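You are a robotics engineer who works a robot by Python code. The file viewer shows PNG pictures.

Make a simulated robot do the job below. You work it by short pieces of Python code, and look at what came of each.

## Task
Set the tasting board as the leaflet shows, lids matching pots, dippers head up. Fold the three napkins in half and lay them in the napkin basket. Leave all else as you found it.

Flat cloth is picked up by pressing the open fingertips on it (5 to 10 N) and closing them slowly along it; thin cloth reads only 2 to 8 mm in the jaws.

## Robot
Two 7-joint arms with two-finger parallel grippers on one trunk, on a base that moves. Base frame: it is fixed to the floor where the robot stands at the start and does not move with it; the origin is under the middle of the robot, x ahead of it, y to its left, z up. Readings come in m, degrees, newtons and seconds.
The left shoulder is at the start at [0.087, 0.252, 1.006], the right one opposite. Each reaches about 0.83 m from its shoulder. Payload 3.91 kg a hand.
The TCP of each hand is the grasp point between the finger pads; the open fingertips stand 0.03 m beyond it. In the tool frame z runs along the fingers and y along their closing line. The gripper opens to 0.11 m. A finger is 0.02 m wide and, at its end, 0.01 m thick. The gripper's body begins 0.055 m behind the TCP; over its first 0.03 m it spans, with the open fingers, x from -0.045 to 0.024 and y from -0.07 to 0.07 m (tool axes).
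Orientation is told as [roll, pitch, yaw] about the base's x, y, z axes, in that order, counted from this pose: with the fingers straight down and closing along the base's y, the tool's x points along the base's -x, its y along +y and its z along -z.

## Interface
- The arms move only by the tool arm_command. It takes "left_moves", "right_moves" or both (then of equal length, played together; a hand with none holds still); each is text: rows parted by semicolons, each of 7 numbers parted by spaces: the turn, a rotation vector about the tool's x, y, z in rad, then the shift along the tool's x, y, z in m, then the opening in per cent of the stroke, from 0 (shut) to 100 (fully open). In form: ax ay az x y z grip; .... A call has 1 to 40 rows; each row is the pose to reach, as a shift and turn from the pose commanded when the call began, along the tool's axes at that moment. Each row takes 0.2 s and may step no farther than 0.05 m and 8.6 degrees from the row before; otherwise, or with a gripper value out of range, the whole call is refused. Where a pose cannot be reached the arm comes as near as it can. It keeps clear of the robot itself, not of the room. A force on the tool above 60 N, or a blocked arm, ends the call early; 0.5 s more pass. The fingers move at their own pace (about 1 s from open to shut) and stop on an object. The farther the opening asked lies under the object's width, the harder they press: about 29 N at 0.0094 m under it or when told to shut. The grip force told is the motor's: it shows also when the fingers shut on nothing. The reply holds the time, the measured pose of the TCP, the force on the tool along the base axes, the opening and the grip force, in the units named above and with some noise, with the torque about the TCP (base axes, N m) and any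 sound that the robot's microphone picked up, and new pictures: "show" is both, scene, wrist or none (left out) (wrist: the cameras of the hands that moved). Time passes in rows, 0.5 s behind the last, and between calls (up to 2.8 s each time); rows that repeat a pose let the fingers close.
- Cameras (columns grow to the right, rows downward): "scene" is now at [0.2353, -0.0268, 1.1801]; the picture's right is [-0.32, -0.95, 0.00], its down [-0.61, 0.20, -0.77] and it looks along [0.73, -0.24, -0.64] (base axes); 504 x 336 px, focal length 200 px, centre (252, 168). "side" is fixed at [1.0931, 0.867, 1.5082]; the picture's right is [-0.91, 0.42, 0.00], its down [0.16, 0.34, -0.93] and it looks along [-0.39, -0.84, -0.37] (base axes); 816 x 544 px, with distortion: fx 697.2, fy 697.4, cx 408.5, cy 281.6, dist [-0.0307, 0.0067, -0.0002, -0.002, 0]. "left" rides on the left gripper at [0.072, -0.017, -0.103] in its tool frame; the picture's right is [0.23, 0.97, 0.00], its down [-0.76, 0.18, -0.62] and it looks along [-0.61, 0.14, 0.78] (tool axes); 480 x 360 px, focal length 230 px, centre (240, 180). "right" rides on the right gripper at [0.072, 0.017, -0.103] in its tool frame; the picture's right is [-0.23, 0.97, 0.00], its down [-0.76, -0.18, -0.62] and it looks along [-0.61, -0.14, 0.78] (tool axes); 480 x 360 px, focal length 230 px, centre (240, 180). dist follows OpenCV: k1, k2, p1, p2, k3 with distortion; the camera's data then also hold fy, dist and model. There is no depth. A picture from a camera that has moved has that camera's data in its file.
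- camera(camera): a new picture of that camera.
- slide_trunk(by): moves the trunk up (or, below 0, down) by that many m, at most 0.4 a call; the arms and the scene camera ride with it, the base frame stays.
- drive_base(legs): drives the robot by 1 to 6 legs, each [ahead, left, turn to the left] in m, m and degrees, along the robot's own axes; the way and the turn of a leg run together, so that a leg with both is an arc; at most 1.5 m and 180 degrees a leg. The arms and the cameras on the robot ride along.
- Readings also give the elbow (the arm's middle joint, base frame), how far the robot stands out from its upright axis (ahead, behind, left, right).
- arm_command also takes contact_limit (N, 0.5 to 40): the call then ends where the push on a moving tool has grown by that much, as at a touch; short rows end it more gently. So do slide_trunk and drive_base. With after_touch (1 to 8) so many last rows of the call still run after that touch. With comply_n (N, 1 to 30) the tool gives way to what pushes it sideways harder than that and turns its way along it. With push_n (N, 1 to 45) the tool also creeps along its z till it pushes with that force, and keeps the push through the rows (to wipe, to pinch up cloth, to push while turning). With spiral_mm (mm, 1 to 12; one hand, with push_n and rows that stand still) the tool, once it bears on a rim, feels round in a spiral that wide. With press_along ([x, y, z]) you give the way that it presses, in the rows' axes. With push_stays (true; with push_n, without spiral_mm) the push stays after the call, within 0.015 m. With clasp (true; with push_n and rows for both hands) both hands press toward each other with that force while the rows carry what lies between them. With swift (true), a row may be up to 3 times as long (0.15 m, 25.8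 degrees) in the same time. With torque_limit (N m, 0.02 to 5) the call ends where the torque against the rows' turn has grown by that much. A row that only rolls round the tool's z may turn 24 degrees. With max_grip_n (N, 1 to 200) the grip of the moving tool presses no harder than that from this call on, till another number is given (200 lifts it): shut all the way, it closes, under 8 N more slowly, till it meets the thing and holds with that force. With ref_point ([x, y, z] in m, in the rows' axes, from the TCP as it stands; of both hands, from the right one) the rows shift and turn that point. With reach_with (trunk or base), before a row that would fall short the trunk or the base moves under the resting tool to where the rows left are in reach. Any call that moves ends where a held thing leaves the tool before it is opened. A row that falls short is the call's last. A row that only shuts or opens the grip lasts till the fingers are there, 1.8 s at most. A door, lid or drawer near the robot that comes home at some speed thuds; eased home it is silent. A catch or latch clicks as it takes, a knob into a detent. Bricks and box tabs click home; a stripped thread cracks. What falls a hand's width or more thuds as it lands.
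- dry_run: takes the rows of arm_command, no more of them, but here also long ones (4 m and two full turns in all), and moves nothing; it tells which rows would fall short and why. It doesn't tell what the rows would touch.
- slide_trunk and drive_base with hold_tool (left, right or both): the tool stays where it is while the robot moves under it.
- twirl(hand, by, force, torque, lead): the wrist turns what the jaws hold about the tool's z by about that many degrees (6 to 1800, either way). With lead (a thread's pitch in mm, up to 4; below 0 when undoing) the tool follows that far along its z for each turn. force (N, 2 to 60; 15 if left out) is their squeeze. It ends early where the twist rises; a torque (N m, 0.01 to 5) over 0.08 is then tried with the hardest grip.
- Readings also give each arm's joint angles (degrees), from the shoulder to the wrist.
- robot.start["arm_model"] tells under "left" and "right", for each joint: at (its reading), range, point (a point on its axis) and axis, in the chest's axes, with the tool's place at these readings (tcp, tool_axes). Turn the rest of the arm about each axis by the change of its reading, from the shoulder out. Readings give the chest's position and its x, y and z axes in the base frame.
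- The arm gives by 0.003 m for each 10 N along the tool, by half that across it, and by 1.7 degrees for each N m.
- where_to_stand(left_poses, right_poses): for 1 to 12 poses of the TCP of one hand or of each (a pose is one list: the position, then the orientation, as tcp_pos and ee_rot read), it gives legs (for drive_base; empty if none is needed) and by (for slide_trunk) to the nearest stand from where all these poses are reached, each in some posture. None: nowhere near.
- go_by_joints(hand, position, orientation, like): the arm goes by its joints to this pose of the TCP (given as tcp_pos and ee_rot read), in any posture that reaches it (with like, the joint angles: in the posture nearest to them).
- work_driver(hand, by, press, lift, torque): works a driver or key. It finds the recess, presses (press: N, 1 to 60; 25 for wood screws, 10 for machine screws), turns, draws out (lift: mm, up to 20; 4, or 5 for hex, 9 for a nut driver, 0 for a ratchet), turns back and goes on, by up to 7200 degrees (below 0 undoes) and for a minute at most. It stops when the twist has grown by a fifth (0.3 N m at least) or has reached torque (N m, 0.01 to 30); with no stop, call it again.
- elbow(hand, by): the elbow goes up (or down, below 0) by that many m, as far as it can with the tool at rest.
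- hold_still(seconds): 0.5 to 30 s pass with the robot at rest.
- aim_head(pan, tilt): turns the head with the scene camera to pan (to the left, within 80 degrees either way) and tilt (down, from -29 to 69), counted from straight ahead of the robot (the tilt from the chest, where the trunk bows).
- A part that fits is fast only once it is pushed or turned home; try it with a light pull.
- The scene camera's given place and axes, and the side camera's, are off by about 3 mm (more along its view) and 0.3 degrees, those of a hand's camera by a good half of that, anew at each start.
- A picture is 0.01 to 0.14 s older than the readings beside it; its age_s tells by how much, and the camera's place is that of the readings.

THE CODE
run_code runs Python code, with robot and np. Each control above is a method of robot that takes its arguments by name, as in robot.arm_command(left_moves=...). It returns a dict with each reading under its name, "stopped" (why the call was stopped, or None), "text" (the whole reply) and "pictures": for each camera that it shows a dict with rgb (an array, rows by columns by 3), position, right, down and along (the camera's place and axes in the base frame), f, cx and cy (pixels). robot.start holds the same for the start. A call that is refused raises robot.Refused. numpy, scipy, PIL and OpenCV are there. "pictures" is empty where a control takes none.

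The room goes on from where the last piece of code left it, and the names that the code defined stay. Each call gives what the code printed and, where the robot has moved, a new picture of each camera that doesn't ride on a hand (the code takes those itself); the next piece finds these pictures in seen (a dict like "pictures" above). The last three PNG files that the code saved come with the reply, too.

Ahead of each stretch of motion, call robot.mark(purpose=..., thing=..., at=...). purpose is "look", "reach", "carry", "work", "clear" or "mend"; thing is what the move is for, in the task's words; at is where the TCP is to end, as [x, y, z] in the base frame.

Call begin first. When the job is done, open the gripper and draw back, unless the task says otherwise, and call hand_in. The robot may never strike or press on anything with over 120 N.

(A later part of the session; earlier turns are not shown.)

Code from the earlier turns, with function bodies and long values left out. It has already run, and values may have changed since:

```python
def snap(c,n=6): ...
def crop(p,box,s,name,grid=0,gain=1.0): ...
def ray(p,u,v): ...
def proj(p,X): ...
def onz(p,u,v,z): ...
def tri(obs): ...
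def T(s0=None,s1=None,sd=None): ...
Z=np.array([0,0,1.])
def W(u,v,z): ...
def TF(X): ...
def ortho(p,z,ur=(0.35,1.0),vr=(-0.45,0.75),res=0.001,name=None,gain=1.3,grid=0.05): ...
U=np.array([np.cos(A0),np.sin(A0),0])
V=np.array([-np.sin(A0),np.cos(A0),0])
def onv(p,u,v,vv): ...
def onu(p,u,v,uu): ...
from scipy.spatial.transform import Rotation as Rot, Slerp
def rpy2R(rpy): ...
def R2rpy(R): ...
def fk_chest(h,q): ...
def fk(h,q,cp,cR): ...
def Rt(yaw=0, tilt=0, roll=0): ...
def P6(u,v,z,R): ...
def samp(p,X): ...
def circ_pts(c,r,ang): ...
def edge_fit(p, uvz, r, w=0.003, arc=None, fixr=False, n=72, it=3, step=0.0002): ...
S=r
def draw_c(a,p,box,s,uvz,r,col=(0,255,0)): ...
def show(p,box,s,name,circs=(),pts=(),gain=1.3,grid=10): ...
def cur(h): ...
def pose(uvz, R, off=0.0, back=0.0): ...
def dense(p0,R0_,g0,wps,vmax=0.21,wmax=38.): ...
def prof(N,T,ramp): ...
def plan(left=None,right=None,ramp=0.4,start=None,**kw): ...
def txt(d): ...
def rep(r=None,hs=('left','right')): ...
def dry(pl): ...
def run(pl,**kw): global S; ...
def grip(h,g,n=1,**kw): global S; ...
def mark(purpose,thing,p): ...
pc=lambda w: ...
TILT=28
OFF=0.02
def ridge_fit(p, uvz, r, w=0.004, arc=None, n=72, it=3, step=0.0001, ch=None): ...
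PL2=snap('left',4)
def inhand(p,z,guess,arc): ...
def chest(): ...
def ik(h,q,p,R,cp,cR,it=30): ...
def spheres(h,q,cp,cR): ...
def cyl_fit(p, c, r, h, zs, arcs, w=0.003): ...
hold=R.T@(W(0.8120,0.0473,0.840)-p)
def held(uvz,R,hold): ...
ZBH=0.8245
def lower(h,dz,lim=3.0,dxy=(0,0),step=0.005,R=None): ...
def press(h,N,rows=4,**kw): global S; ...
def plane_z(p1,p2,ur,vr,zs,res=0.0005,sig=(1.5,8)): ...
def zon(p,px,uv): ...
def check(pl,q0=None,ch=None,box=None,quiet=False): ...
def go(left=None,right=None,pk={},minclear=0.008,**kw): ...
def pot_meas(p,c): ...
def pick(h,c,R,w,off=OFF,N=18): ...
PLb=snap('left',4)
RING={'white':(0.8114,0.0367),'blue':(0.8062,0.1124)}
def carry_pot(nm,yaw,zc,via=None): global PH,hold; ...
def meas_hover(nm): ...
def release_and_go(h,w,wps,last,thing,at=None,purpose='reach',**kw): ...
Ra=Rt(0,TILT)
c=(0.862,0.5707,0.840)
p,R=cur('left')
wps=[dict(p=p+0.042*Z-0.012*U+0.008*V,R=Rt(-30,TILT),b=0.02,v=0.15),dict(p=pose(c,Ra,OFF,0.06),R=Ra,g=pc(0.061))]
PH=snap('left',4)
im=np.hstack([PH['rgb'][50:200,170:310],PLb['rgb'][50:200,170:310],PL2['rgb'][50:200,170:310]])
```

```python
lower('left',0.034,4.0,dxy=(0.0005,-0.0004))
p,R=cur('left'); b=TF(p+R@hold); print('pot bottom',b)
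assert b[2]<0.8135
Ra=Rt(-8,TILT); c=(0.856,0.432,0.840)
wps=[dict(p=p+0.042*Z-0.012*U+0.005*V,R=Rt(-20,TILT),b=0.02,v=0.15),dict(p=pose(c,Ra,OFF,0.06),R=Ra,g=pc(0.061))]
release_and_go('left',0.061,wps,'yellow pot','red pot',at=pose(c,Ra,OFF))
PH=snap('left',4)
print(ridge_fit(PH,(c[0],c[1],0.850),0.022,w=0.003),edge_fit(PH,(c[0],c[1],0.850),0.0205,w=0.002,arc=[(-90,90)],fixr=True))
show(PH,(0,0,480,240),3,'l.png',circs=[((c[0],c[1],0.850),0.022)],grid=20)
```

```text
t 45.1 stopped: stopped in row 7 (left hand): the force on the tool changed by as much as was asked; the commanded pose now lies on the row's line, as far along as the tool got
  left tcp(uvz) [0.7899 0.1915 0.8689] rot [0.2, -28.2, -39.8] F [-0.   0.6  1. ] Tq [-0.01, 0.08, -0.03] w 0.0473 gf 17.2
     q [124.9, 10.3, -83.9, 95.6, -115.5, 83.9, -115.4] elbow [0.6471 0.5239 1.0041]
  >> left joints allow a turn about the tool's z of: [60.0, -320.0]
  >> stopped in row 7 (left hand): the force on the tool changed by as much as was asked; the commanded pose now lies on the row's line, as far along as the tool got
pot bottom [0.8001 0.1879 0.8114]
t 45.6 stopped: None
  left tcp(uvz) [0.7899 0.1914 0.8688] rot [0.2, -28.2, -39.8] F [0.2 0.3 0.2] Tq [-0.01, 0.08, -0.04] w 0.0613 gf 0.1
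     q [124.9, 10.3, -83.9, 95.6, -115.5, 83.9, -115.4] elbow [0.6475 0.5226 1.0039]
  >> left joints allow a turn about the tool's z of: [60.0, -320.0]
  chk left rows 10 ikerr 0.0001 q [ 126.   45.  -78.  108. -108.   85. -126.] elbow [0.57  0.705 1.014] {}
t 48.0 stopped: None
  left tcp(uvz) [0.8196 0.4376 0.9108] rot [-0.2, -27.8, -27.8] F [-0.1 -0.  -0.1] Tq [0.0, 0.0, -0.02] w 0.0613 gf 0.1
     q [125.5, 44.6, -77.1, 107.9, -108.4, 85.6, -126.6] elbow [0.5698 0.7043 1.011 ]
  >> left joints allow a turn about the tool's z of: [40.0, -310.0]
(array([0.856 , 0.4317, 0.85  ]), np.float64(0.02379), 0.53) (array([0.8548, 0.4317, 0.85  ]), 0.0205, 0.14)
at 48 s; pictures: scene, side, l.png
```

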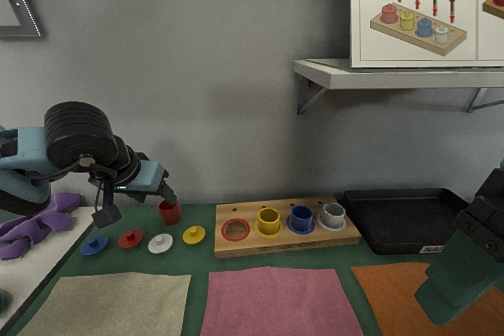

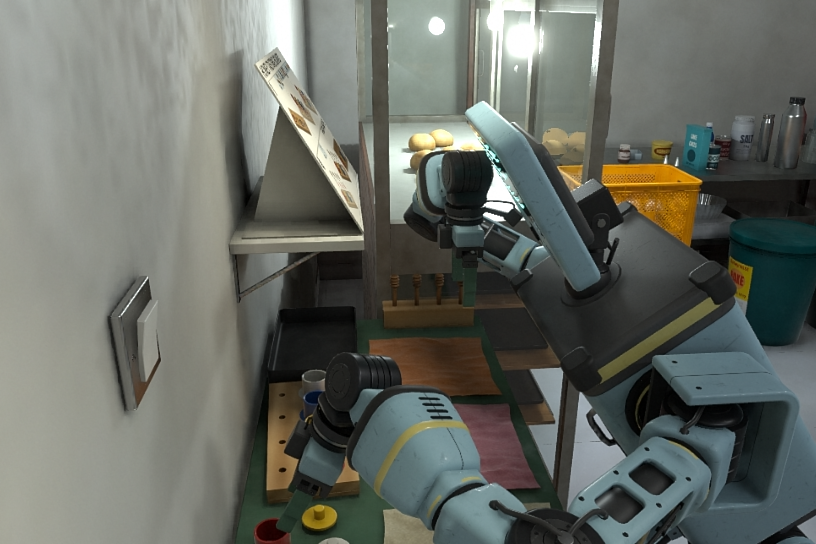

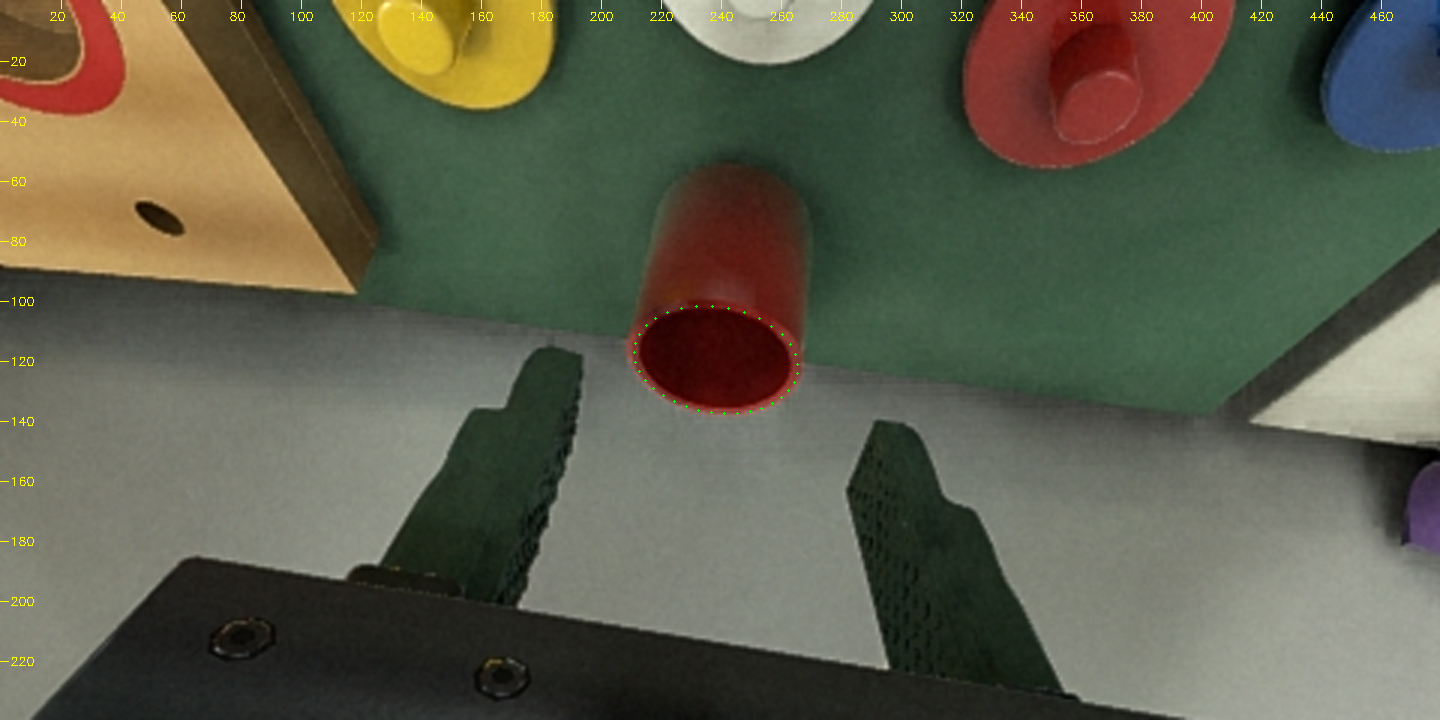

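```python
PHr=PH
RING['red']=(0.7943,0.2634)
pick('left',(0.8555,0.4315,0.8402),Ra,0.061)
m=carry_pot('red',-12,0.849)
im=np.hstack([PH['rgb'][50:200,170:310],PLb['rgb'][50:200,170:310],PL2['rgb'][50:200,170:310]]); crop(im,(0,0,420,150),3,'c1.png',gain=1.6)
```

```text
chk left rows 5 ikerr 0.0000 q [ 121.   42.  -80.  103. -114.   80. -128.] elbow [0.578 0.693 0.988] {}
t 49.5 stopped: None
  left tcp(uvz) [0.847  0.4332 0.8571] rot [-0.1, -28.2, -27.4] F [0.1 0.1 0.2] Tq [0.0, 0.05, -0.02] w 0.0613 gf 0.1
     q [120.4, 42.1, -79.8, 103.0, -114.3, 79.9, -127.5] elbow [0.5781 0.6934 0.9861]
  >> left joints allow a turn about the tool's z of: [50.0, -330.0]
t 50.4 stopped: None
  left tcp(uvz) [0.8459 0.433  0.8574] rot [-0.1, -28.2, -27.4] F [ 0.  -0.1  0. ] Tq [0.04, 0.02, 0.0] w 0.047 gf 16.4
     q [120.4, 42.2, -79.8, 103.2, -114.4, 80.0, -127.3] elbow [0.5781 0.6934 0.9861]
  >> left joints allow a turn about the tool's z of: [50.0, -330.0]
  chk left rows 8 ikerr 0.0001 q [ 126.   21.  -80.  105. -113.   90. -110.] elbow [0.635 0.582 1.013] {}
t 52.5 stopped: None
  left tcp(uvz) [0.7841 0.2659 0.8968] rot [0.2, -27.7, -32.0] F [ 0.3  0.2 -0.6] Tq [-0.01, 0.07, -0.04] w 0.0469 gf 16.4
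     q [126.3, 20.6, -80.6, 104.7, -113.0, 90.0, -110.6] elbow [0.6349 0.5821 1.0139]
  >> left joints allow a turn about the tool's z of: [60.0, -300.0]
ring (array([0.7934, 0.2633, 0.8245]), np.float64(0.03322), 0.05) scaled [0.7941 0.2633 0.8238] 
pot model [0.794  0.2639 0.8398] seen (array([0.7953, 0.2641, 0.8374]), 0.36)
at 52 s; pictures: scene, side, l.png, c1.png
```

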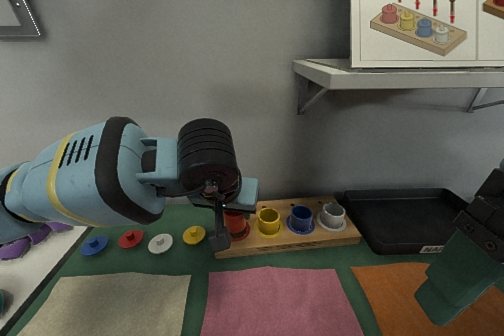

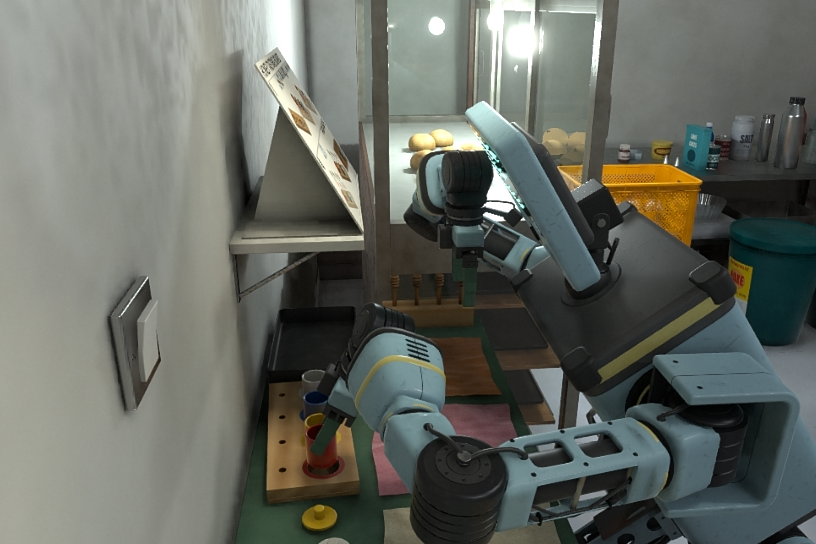

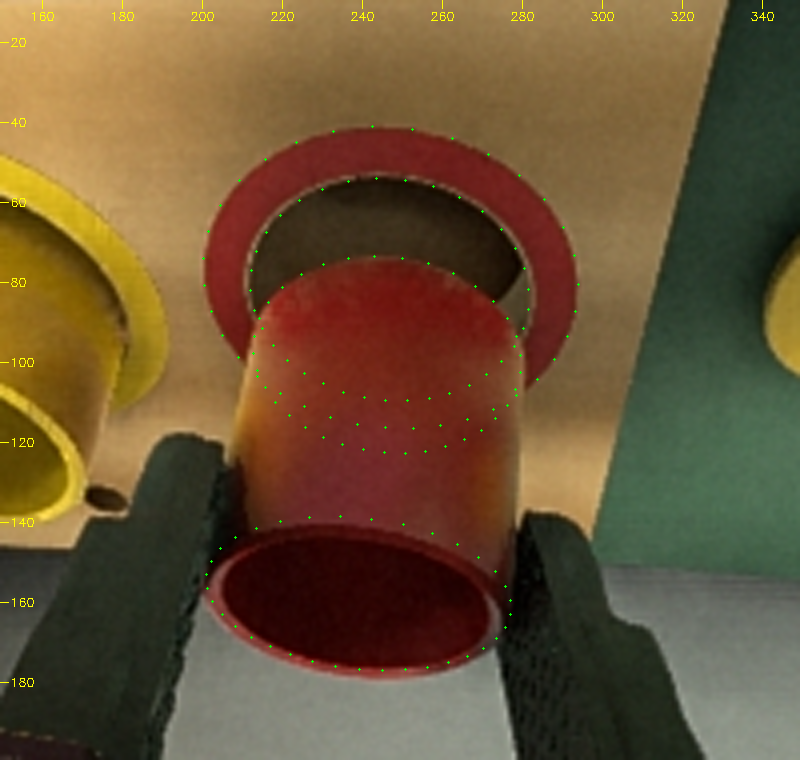

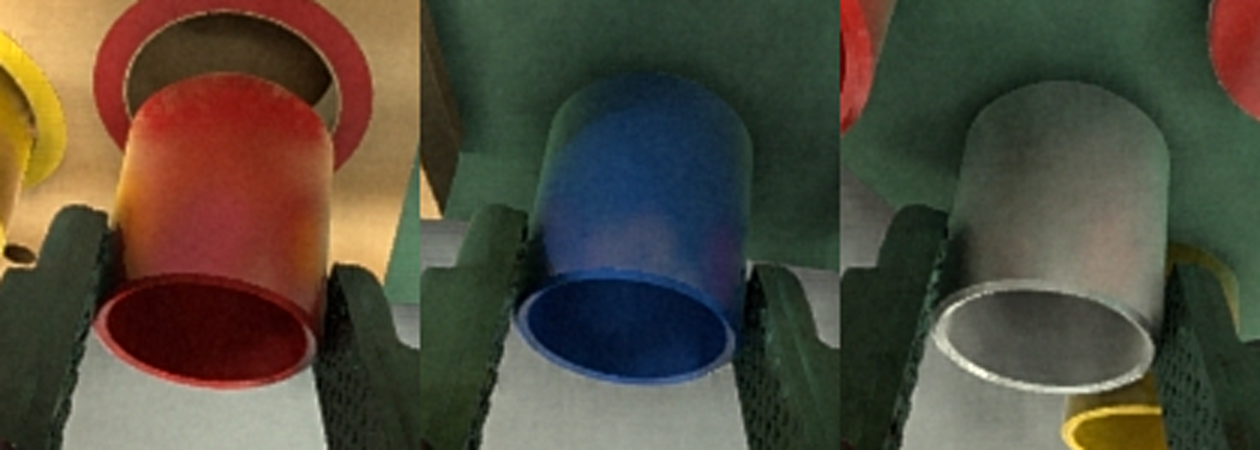

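```python
lower('left',0.033,4.0,dxy=(-0.0003,-0.0006))
p,R=cur('left'); b=TF(p+R@hold); print('pot bottom',b)
assert b[2]<0.8135
TL=33
LID={'white':(0.776,0.431),'blue':(0.778,0.577),'yellow':(0.796,0.362),'red':(0.792,0.503)}
Ra=Rt(-12,TL); c=LID['white']+(0.825,)
wps=[dict(p=p+0.04*Z-0.012*U+0.003*V,R=Rt(-12,TILT),b=0.018,v=0.15,g=pc(0.061)),dict(p=pose((0.772,0.36,0.885),Ra,OFF),R=Ra,g=pc(0.045),b=0.04),dict(p=pose(c,Ra,OFF,0.04),R=Ra,g=pc(0.032))]
release_and_go('left',0.061,wps,'red pot','white lid',at=pose(c,Ra,OFF))
PH=snap('left',4)
def lid_meas(p,uv,z=0.8095,half=None):
    cam=TF(p['position']); a0=np.degrees(np.arctan2(*(cam[:2]-np.array(uv))[::-1]))
    o=edge_fit(p,(uv[0],uv[1],z),0.025,w=0.004,arc=[(a0+70,a0+160),(a0+200,a0+290)])
    return o
o=lid_meas(PH,LID['white']); print(o)
show(PH,(140,20,340,170),6,'l.png',circs=[(o[0],0.025),(o[0]+[0,0,0.016],0.0075),(o[0],0.0075)],grid=20)
```

```text
t 54.6 stopped: stopped in row 7 (left hand): the force on the tool changed by as much as was asked; the commanded pose now lies on the row's line, as far along as the tool got
  left tcp(uvz) [0.7839 0.2648 0.8682] rot [0.2, -27.7, -32.0] F [-0.2  0.2  0.3] Tq [-0.02, 0.01, -0.02] w 0.0469 gf 16.9
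     q [123.7, 20.8, -82.6, 105.4, -116.0, 88.0, -109.6] elbow [0.6357 0.5835 0.9989]
  >> left joints allow a turn about the tool's z of: [70.0, -300.0]
  >> stopped in row 7 (left hand): the force on the tool changed by as much as was asked; the commanded pose now lies on the row's line, as far along as the tool got
pot bottom [0.7939 0.2628 0.8112]
t 55.1 stopped: None
  left tcp(uvz) [0.7838 0.2647 0.8682] rot [0.1, -27.7, -32.0] F [ 0.   0.  -0.1] Tq [0.01, 0.02, -0.02] w 0.061 gf 0.1
     q [123.7, 20.8, -82.6, 105.4, -116.0, 88.0, -109.5] elbow [0.6357 0.5835 0.9989]
  >> left joints allow a turn about the tool's z of: [70.0, -300.0]
  chk left rows 8 ikerr 0.0001 q [ 121.   54.  -79.  129. -116.   82. -118.] elbow [0.531 0.744 0.993] {}
t 57.3 stopped: None
  left tcp(uvz) [0.7433 0.4378 0.8751] rot [0.0, -33.3, -31.7] F [0.1 0.  0. ] Tq [0.01, 0.03, -0.03] w 0.031 gf 0.0
     q [120.2, 54.1, -78.0, 129.3, -117.0, 82.1, -117.7] elbow [0.5303 0.7442 0.991 ]
  >> left joints allow a turn about the tool's z of: [60.0, -310.0]
(array([0.7742, 0.4317, 0.8095]), np.float64(0.02481), 0.09)
at 57 s; pictures: scene, side, l.png
```

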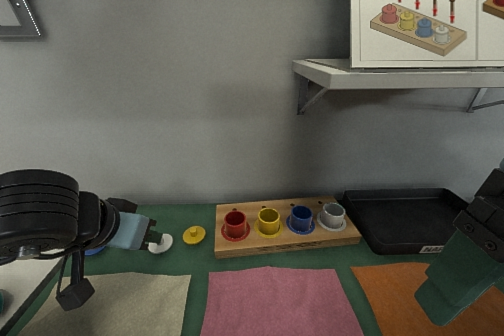

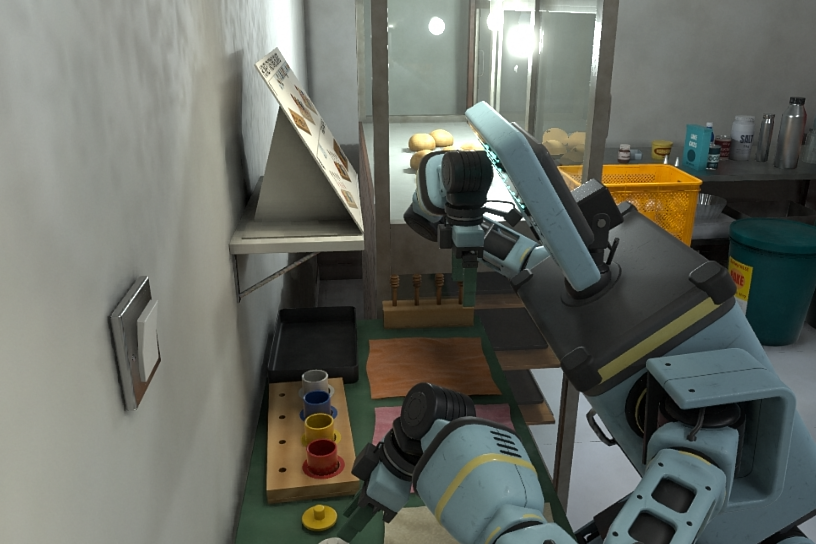

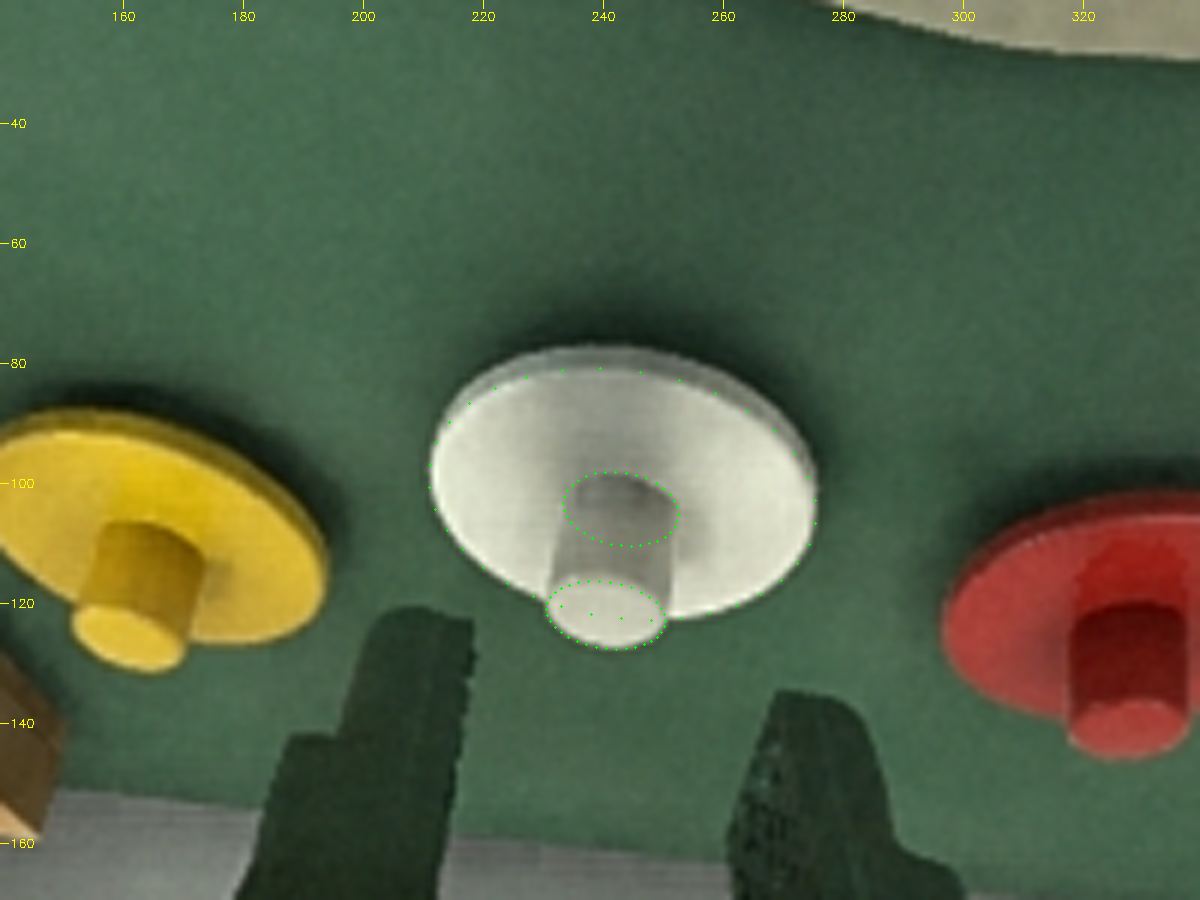

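```python
ZRIM=0.8585
def lid_inhand(p,guess):
    cam=TF(p['position']); a0=np.degrees(np.arctan2(*(cam[:2]-np.array(guess[:2]))[::-1]))
    o=edge_fit(p,guess,0.025,w=0.003,arc=[(a0+62,a0+108),(a0-108,a0-62)],n=144)
    return o
def carry_lid(nm,c,yaw,z0=0.809):
    global hold,PH
    p,R=cur('left'); b=np.array([c[0],c[1],z0]); 
    hold=R.T@(W(*b)-p); hold[1]=0.0
    Rb=Rt(yaw,TL); u,v=RING[nm]; zh=ZRIM+0.019
    mark('carry',nm+' lid',held((u,v,ZRIM+0.004),Rb,hold))
    wps=[dict(p=held((b[0],b[1]-0.005,0.875),R,hold),R=R,b=0.035,v=0.16)]
    if nm!='red': wps.append(dict(p=held((0.79,min(0.31,b[1]-0.03),zh+0.007),Rt((yaw-12)/2,TL),hold),R=Rt((yaw-12)/2,TL),b=0.03))
    else: wps.append(dict(p=held((0.79,0.33,zh+0.005),Rb,hold),R=Rb,b=0.03))
    wps.append(dict(p=held((u,v,zh),Rb,hold),R=Rb))
    go(left=wps)
    PH=snap('left',4); p,R=cur('left'); b=TF(p+R@hold); print('lid model',b)
    show(PH,(160,50,330,170),6,'l.png',circs=[(b,0.025),((u,v,ZRIM),0.0237),((u,v,ZBH),0.0334)],grid=20)
    a0=np.degrees(np.arctan2(*(TF(PH['position'])[:2]-np.array([u,v]))[::-1]))
    print('ring',edge_fit(PH,(u,v,ZBH),0.0334,arc=[(a0-100,a0+100)]))
    return b
c=(0.7748,0.4316,0.8248)
pick('left',c,Ra,0.032,N=15)
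PG=snap('left',4)
show(PG,(160,50,330,170),6,'c1.png',circs=[((c[0],c[1],0.809),0.025)],grid=20)
assert 0.011<S['left_gripper_width']<0.018
b=carry_lid('white',c,-45)
```

```text
chk left rows 4 ikerr 0.0001 q [ 117.   52.  -81.  125. -122.   78. -119.] elbow [0.538 0.736 0.975] {}
t 58.5 stopped: None
  left tcp(uvz) [0.7648 0.4345 0.8418] rot [-0.1, -32.7, -31.7] F [-0.1 -0.   0.2] Tq [0.01, 0.03, -0.02] w 0.031 gf 0.1
     q [116.6, 52.1, -80.2, 124.6, -121.2, 78.6, -119.2] elbow [0.5372 0.7364 0.9739]
  >> left joints allow a turn about the tool's z of: [60.0, -320.0]
t 59.5 stopped: None
  left tcp(uvz) [0.7648 0.4338 0.8419] rot [-0.1, -32.7, -31.7] F [0.2 0.1 0. ] Tq [-0.01, 0.05, -0.04] w 0.0145 gf 13.8
     q [116.6, 52.0, -80.2, 124.6, -121.2, 78.7, -119.1] elbow [0.5387 0.7357 0.9739]
  >> left joints allow a turn about the tool's z of: [60.0, -320.0]
  chk left rows 13 ikerr 0.0000 q [ 127.  -10.  -80.   69. -111.   72. -146.] elbow [0.638 0.407 1.018] {'shelf': (0.027, 'wrist', 11), 'brk': (0.013, 'wrist', 12)}
t 62.6 stopped: None
  left tcp(uvz) [0.8039 0.0438 0.9092] rot [0.3, -33.3, -64.9] F [ 0.2 -0.2 -0.3] Tq [0.05, 0.03, -0.03] w 0.0145 gf 14.0
     q [127.3, -9.6, -80.7, 69.2, -110.2, 71.4, -145.2] elbow [0.6379 0.4077 1.0202]
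  >> left joints allow a turn about the tool's z of: [30.0, -200.0]
lid model [0.8115 0.0364 0.8764]
ring (array([0.8126, 0.0367, 0.8245]), np.float64(0.03334), 0.06)
at 63 s; pictures: scene, side, c1.png, l.png
```

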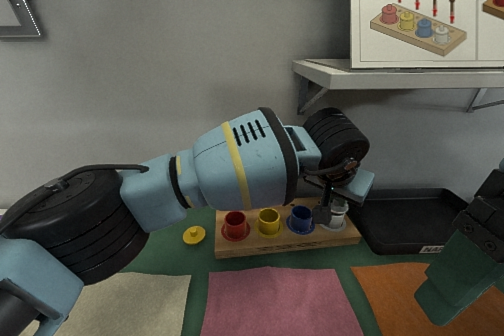

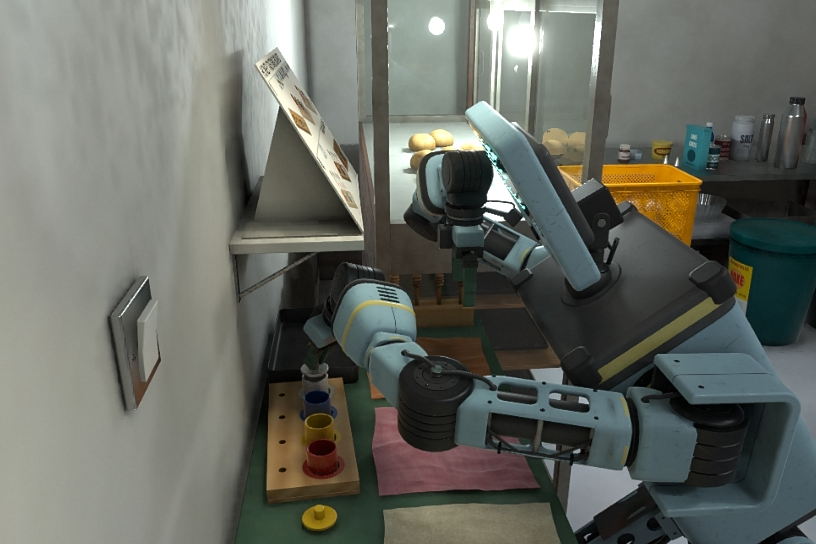

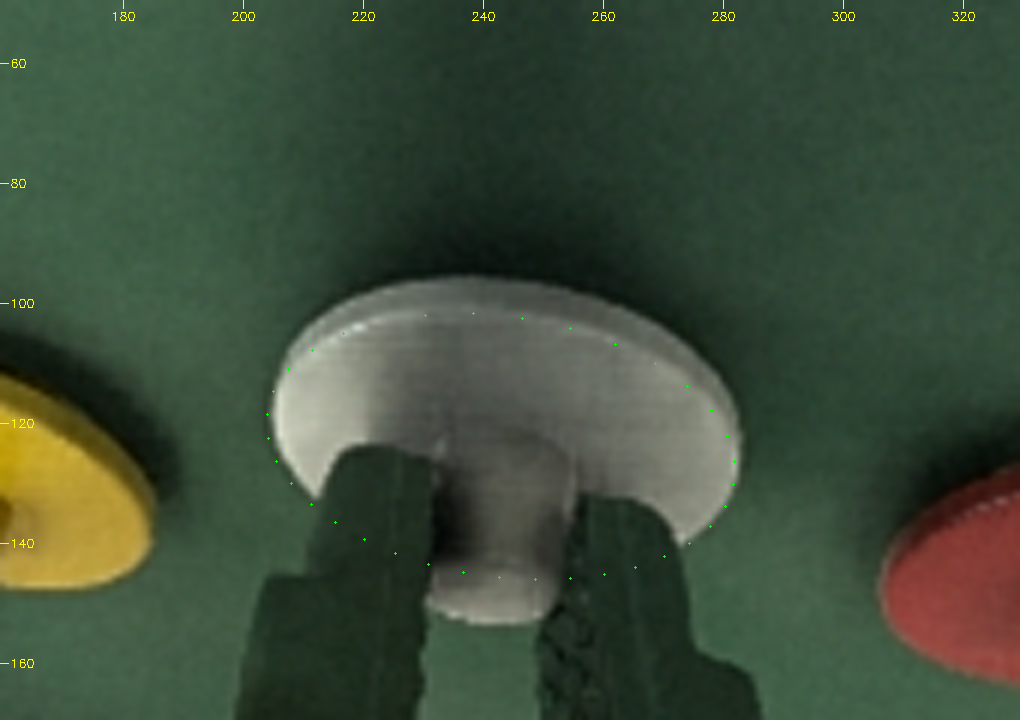

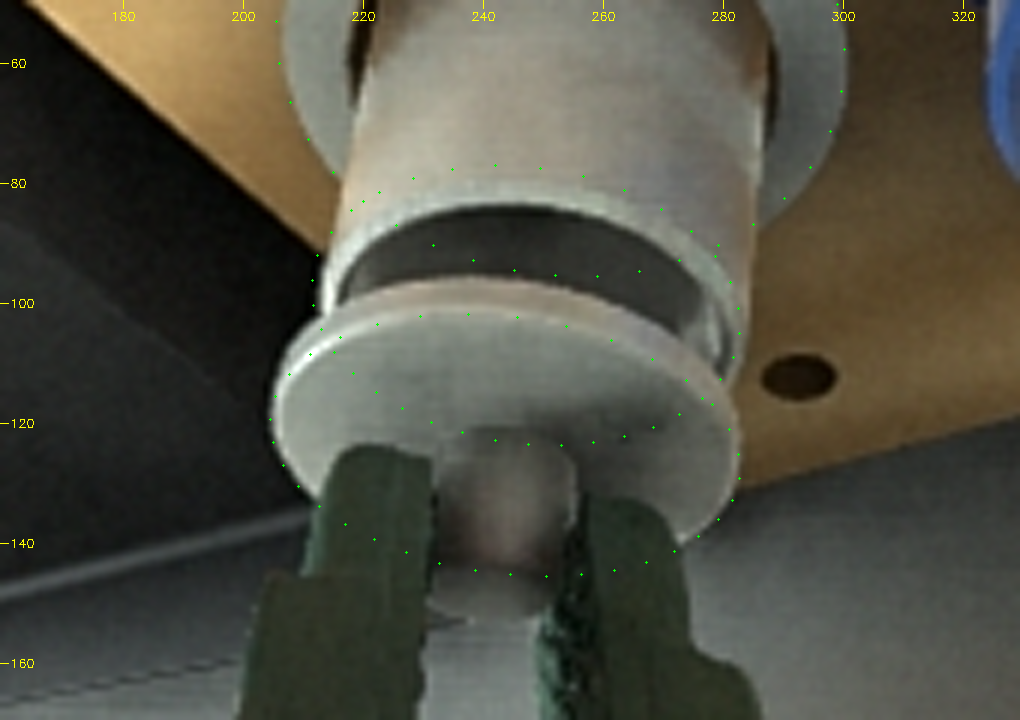

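```python
def rim_meas(p,uv,z):
    a0=np.degrees(np.arctan2(*(TF(p['position'])[:2]-np.array(uv))[::-1]))
    return edge_fit(p,(uv[0],uv[1],z),0.0205,w=0.0022,arc=[(a0-75,a0+75)],fixr=True,n=144)
for z in (0.858,0.859,0.860): print(rim_meas(PH,(0.8126,0.0367),z))
PS=snap('side',6); crop(PS,(285,335,345,410),12,'c1.png',grid=5,gain=1.8)
```

```text
(array([0.8133, 0.0357, 0.858 ]), 0.0205, 0.22)
(array([0.8124, 0.0364, 0.859 ]), 0.0205, 0.2)
(array([0.8115, 0.0371, 0.86  ]), 0.0205, 0.19)
at 63 s; pictures: c1.png
```

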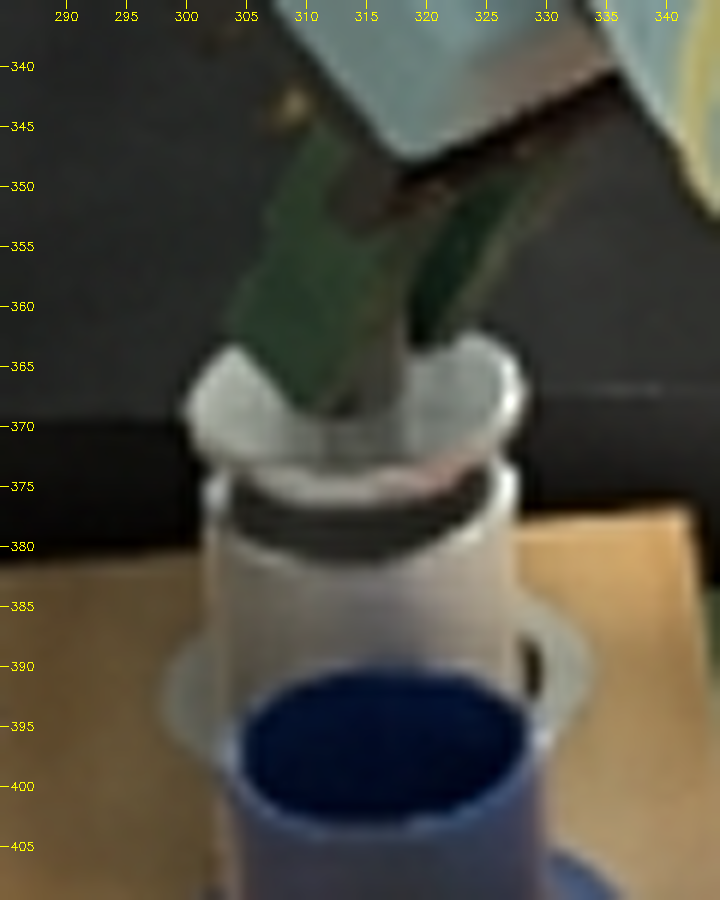

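```python
lower('left',0.019,4.0,dxy=(0.0006,0.0002),step=0.004)
p,R=cur('left'); b=TF(p+R@hold); print('lid top',b)
PH=snap('left',3); show(PH,(160,50,330,170),5,'l.png',circs=[(b,0.025)],grid=20)
PS=snap('side',6); crop(PS,(285,335,345,410),10,'c1.png',grid=5,gain=1.8)
```

```text
t 64.2 stopped: stopped in row 5 (left hand): the force on the tool changed by as much as was asked; the commanded pose now lies on the row's line, as far along as the tool got
  left tcp(uvz) [0.8044 0.0446 0.8963] rot [0.3, -33.3, -64.9] F [0.4 0.  0.3] Tq [-0.02, 0.03, -0.05] w 0.0145 gf 14.5
     q [126.2, -9.3, -81.6, 69.7, -111.1, 70.3, -144.8] elbow [0.6396 0.4095 1.0131]
  >> left joints allow a turn about the tool's z of: [30.0, -210.0]
  >> stopped in row 5 (left hand): the force on the tool changed by as much as was asked; the commanded pose now lies on the row's line, as far along as the tool got
lid top [0.8119 0.0372 0.8635]
at 64 s; pictures: scene, side, l.png, c1.png
```

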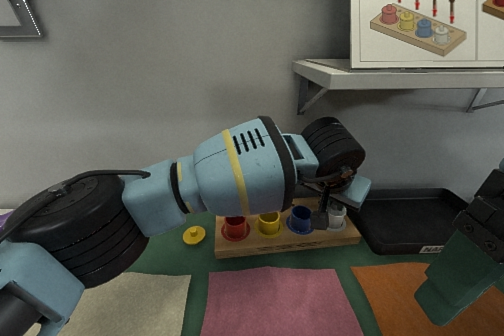

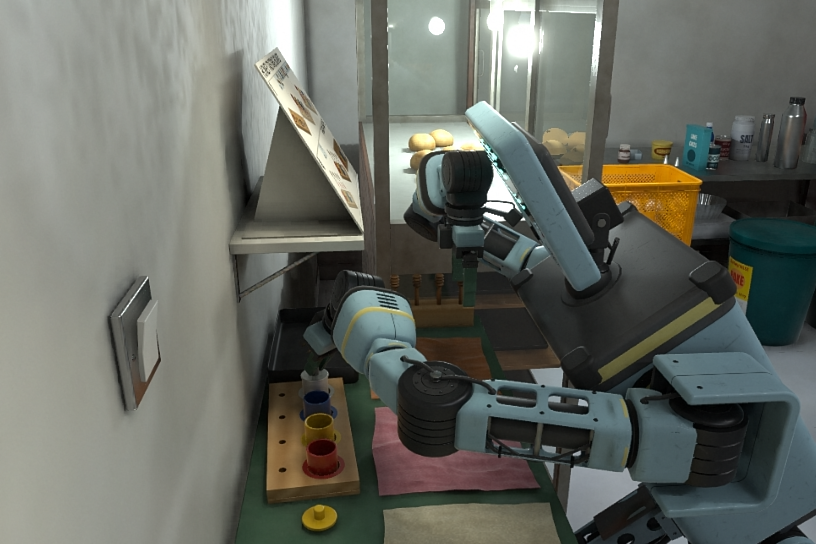

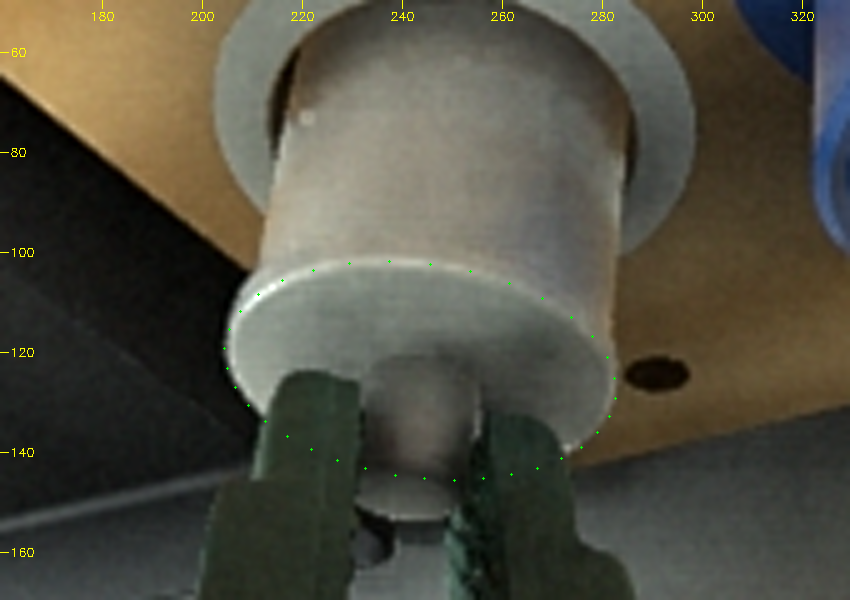

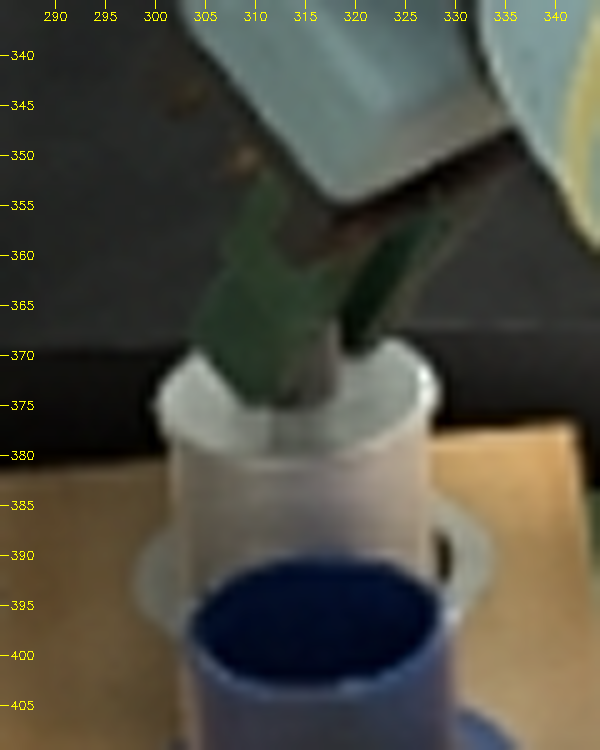

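```python
def to_lid(last,nm,yaw):
    global Ra,PH
    p,R=cur('left'); Ra=Rt(yaw,TL); c=LID[nm]+(0.825,)
    g=TF(p+OFF*R[:,2])
    wps=[dict(p=p-0.02*R[:,2]+0.002*Z-0.008*U,R=R,b=0.012,v=0.14)]
    Rm=Slerp([0,1],Rot.from_matrix([R,Ra]))(0.7).as_matrix()
    wps+=[dict(p=pose((0.762,0.335,0.89),Rm,OFF),R=Rm,b=0.05),dict(p=pose(c,Ra,OFF,0.04),R=Ra,g=pc(0.032))]
    release_and_go('left',0.032,wps,last+' lid',nm+' lid',at=pose(c,Ra,OFF))
    PH=snap('left',4); o=lid_meas(PH,LID[nm],0.809); print(o)
    show(PH,(160,50,330,170),5,'l.png',circs=[(o[0],0.025),(o[0]+[0,0,0.016],0.0075),(o[0],0.0075)],grid=20)
    return o
o=to_lid('white','blue',-5)
```

```text
t 64.8 stopped: None
  left tcp(uvz) [0.8044 0.0446 0.8962] rot [0.3, -33.3, -64.9] F [0.2 0.1 0. ] Tq [0.0, 0.04, -0.05] w 0.0325 gf 0.1
     q [126.2, -9.3, -81.6, 69.7, -111.1, 70.3, -144.8] elbow [0.6396 0.4095 1.0131]
  >> left joints allow a turn about the tool's z of: [30.0, -210.0]
  chk left rows 16 ikerr 0.0001 q [ 120.   75.  -79.  126. -111.   73. -132.] elbow [0.424 0.805 1.001] {'shelf': (0.024, 'wrist', 1), 'brk': (0.018, 'wrist', 1)}
t 68.5 stopped: None
  left tcp(uvz) [0.745  0.5797 0.8768] rot [-0.2, -32.7, -24.3] F [0.2 0.2 0.2] Tq [0.0, 0.07, -0.04] w 0.0325 gf 0.0
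     q [120.6, 75.1, -78.3, 126.1, -110.6, 73.5, -132.1] elbow [0.4249 0.8041 1.0009]
  >> left joints allow a turn about the tool's z of: [40.0, -300.0]
(array([0.7744, 0.5764, 0.809 ]), np.float64(0.02504), 0.11)
at 68 s; pictures: scene, side, l.png
```

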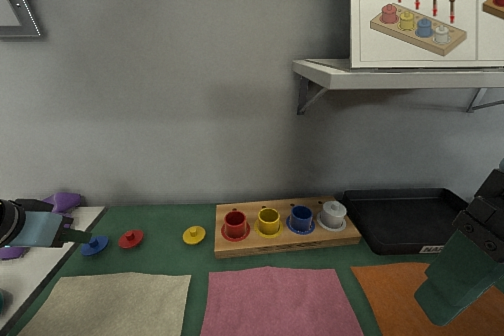

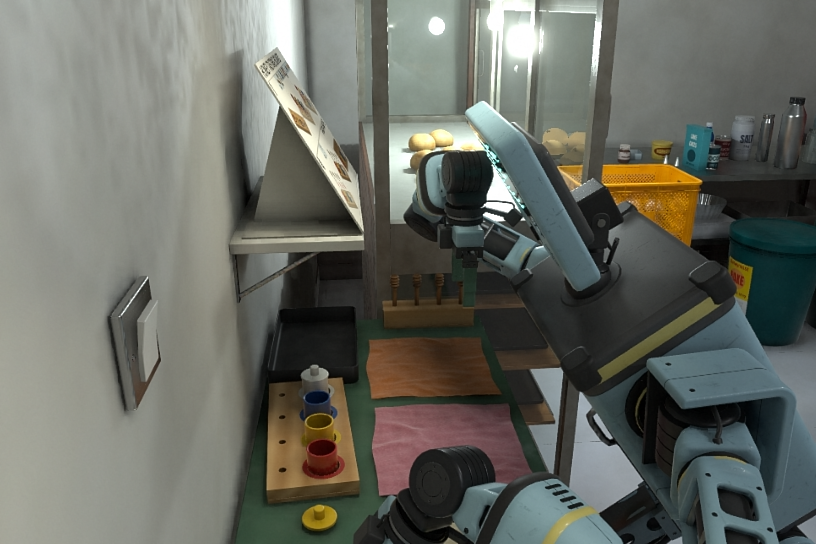

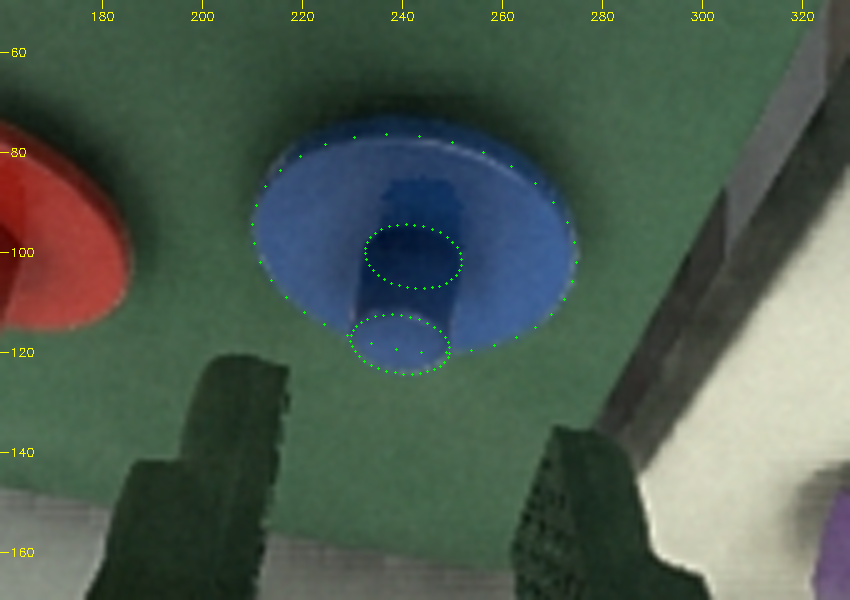

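```python
RING['blue']=(0.8066,0.1124); ZRIM=0.859
def do_lid(nm,o,yaw):
    c=(o[0][0]+0.0003,o[0][1],0.8250)
    pick('left',c,Ra,0.032,N=15)
    assert 0.011<S['left_gripper_width']<0.018
    b=carry_lid(nm,c,yaw)
    rm=rim_meas(PH,RING[nm],ZRIM); print('rim',rm)
    PS=snap('side',6); q=proj(PS,W(RING[nm][0]-0.003,RING[nm][1]+0.003,0.87)).astype(int)
    crop(PS,(q[0]-30,q[1]-30,q[0]+30,q[1]+30),10,'c1.png',grid=5,gain=1.8)
    return b,rm[0]
b,rm=do_lid('blue',o,-30)
```

```text
chk left rows 4 ikerr 0.0001 q [ 117.   73.  -81.  123. -116.   69. -132.] elbow [0.438 0.8   0.991] {}
t 69.5 stopped: None
  left tcp(uvz) [0.7639 0.5772 0.8413] rot [0.3, -32.9, -24.9] F [0.2 0.1 0. ] Tq [0.0, 0.05, -0.04] w 0.0325 gf 0.0
     q [116.4, 72.5, -80.3, 122.9, -115.9, 69.4, -131.7] elbow [0.438  0.7995 0.9891]
  >> left joints allow a turn about the tool's z of: [40.0, -310.0]
t 70.9 stopped: None
  left tcp(uvz) [0.764  0.5772 0.8424] rot [0.3, -33.0, -24.9] F [0.1 0.  0.2] Tq [0.0, 0.04, -0.03] w 0.0145 gf 13.4
     q [116.4, 72.5, -80.2, 122.9, -115.9, 69.5, -131.7] elbow [0.4383 0.7994 0.9901]
  >> left joints allow a turn about the tool's z of: [40.0, -310.0]
  chk left rows 15 ikerr 0.0000 q [ 128.    1.  -81.   85. -115.   79. -125.] elbow [0.647 0.468 1.023] {'shelf': (0.03, 'wrist', 14), 'brk': (0.038, 'wrist', 14)}
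t 74.3 stopped: None
  left tcp(uvz) [0.7959 0.1171 0.9105] rot [0.1, -33.1, -50.1] F [ 0.2 -0.  -0.4] Tq [0.01, 0.05, -0.03] w 0.0144 gf 13.8
     q [127.7, 0.9, -81.7, 85.8, -115.1, 79.0, -125.3] elbow [0.6479 0.469  1.0239]
  >> left joints allow a turn about the tool's z of: [50.0, -260.0]
lid model [0.8052 0.1117 0.8771]
ring (array([0.806 , 0.1121, 0.8245]), np.float64(0.0332), 0.04)
rim (array([0.8062, 0.1127, 0.859 ]), 0.0205, 0.2)
at 74 s; pictures: scene, side, l.png, c1.png
```

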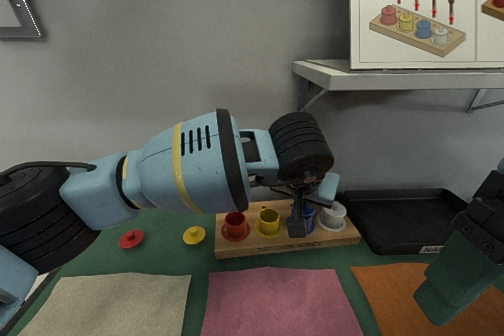

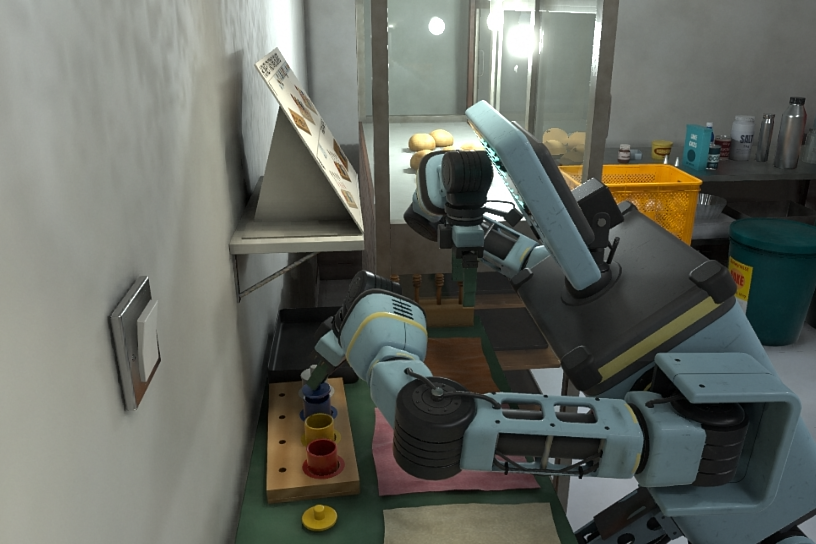

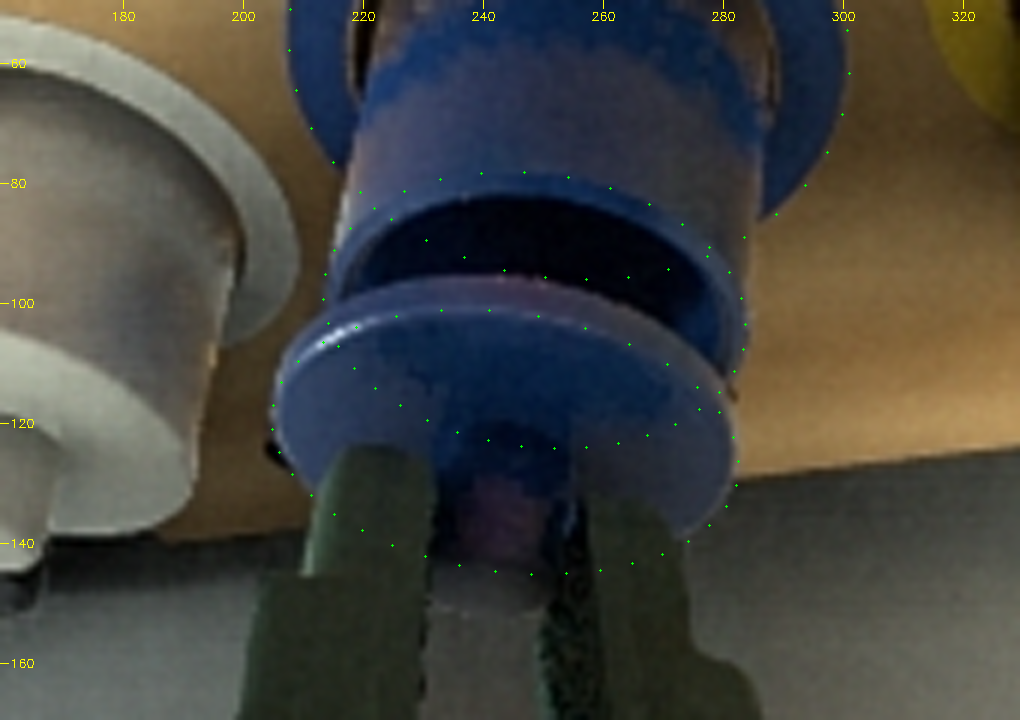

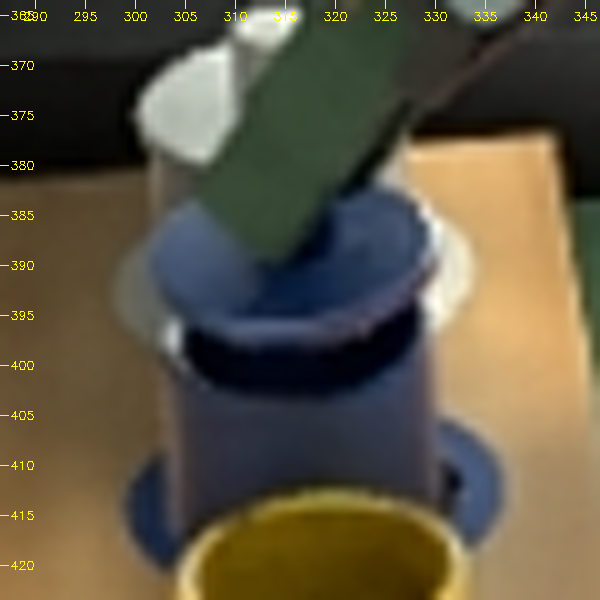

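```python
def set_lid(b,rm,k=0.8):
    d=(rm-b)[:2]*k; assert np.linalg.norm(d)<0.003
    lower('left',b[2]-0.8575,4.0,dxy=d,step=0.004)
    p,R=cur('left'); b=TF(p+R@hold); print('lid top',b)
    P_=snap('left',3); show(P_,(160,50,330,170),4,'c2.png',circs=[(b,0.025)],grid=20)
    assert b[2]<0.8652
set_lid(b,rm)
o=to_lid('blue','yellow',-15)
```

```text
t 76.0 stopped: stopped in row 5 (left hand): the force on the tool changed by as much as was asked; the commanded pose now lies on the row's line, as far along as the tool got
  left tcp(uvz) [0.7961 0.1189 0.8971] rot [0.1, -33.1, -50.0] F [0.  0.2 0.8] Tq [0.01, 0.01, -0.02] w 0.0144 gf 14.0
     q [126.6, 1.4, -82.7, 86.4, -116.2, 78.0, -124.7] elbow [0.6482 0.4711 1.0162]
  >> left joints allow a turn about the tool's z of: [50.0, -330.0]
  >> stopped in row 5 (left hand): the force on the tool changed by as much as was asked; the commanded pose now lies on the row's line, as far along as the tool got
lid top [0.8054 0.1135 0.8637]
t 76.5 stopped: None
  left tcp(uvz) [0.796  0.1188 0.8971] rot [0.1, -33.1, -50.0] F [ 0.1 -0.1  0.2] Tq [0.02, 0.04, -0.03] w 0.0324 gf 0.1
     q [126.6, 1.4, -82.7, 86.5, -116.3, 78.0, -124.7] elbow [0.6482 0.4711 1.0162]
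  >> left joints allow a turn about the tool's z of: [50.0, -330.0]
  chk left rows 9 ikerr 0.0001 q [ 122.   42.  -81.  122. -118.   83. -115.] elbow [0.58  0.692 0.996] {'shelf': (0.034, 'wrist', 1), 'brk': (0.048, 'wrist', 0)}
t 78.7 stopped: None
  left tcp(uvz) [0.764  0.3706 0.8757] rot [-0.1, -33.1, -34.6] F [-0.1  0.3  0. ] Tq [-0.02, 0.02, -0.03] w 0.0324 gf 0.1
     q [122.2, 41.8, -80.8, 122.2, -118.1, 82.7, -115.3] elbow [0.5797 0.6918 0.9951]
  >> left joints allow a turn about the tool's z of: [60.0, -310.0]
(array([0.795 , 0.3616, 0.809 ]), np.float64(0.02479), 0.06)
at 79 s; pictures: scene, side, c2.png, l.png
```

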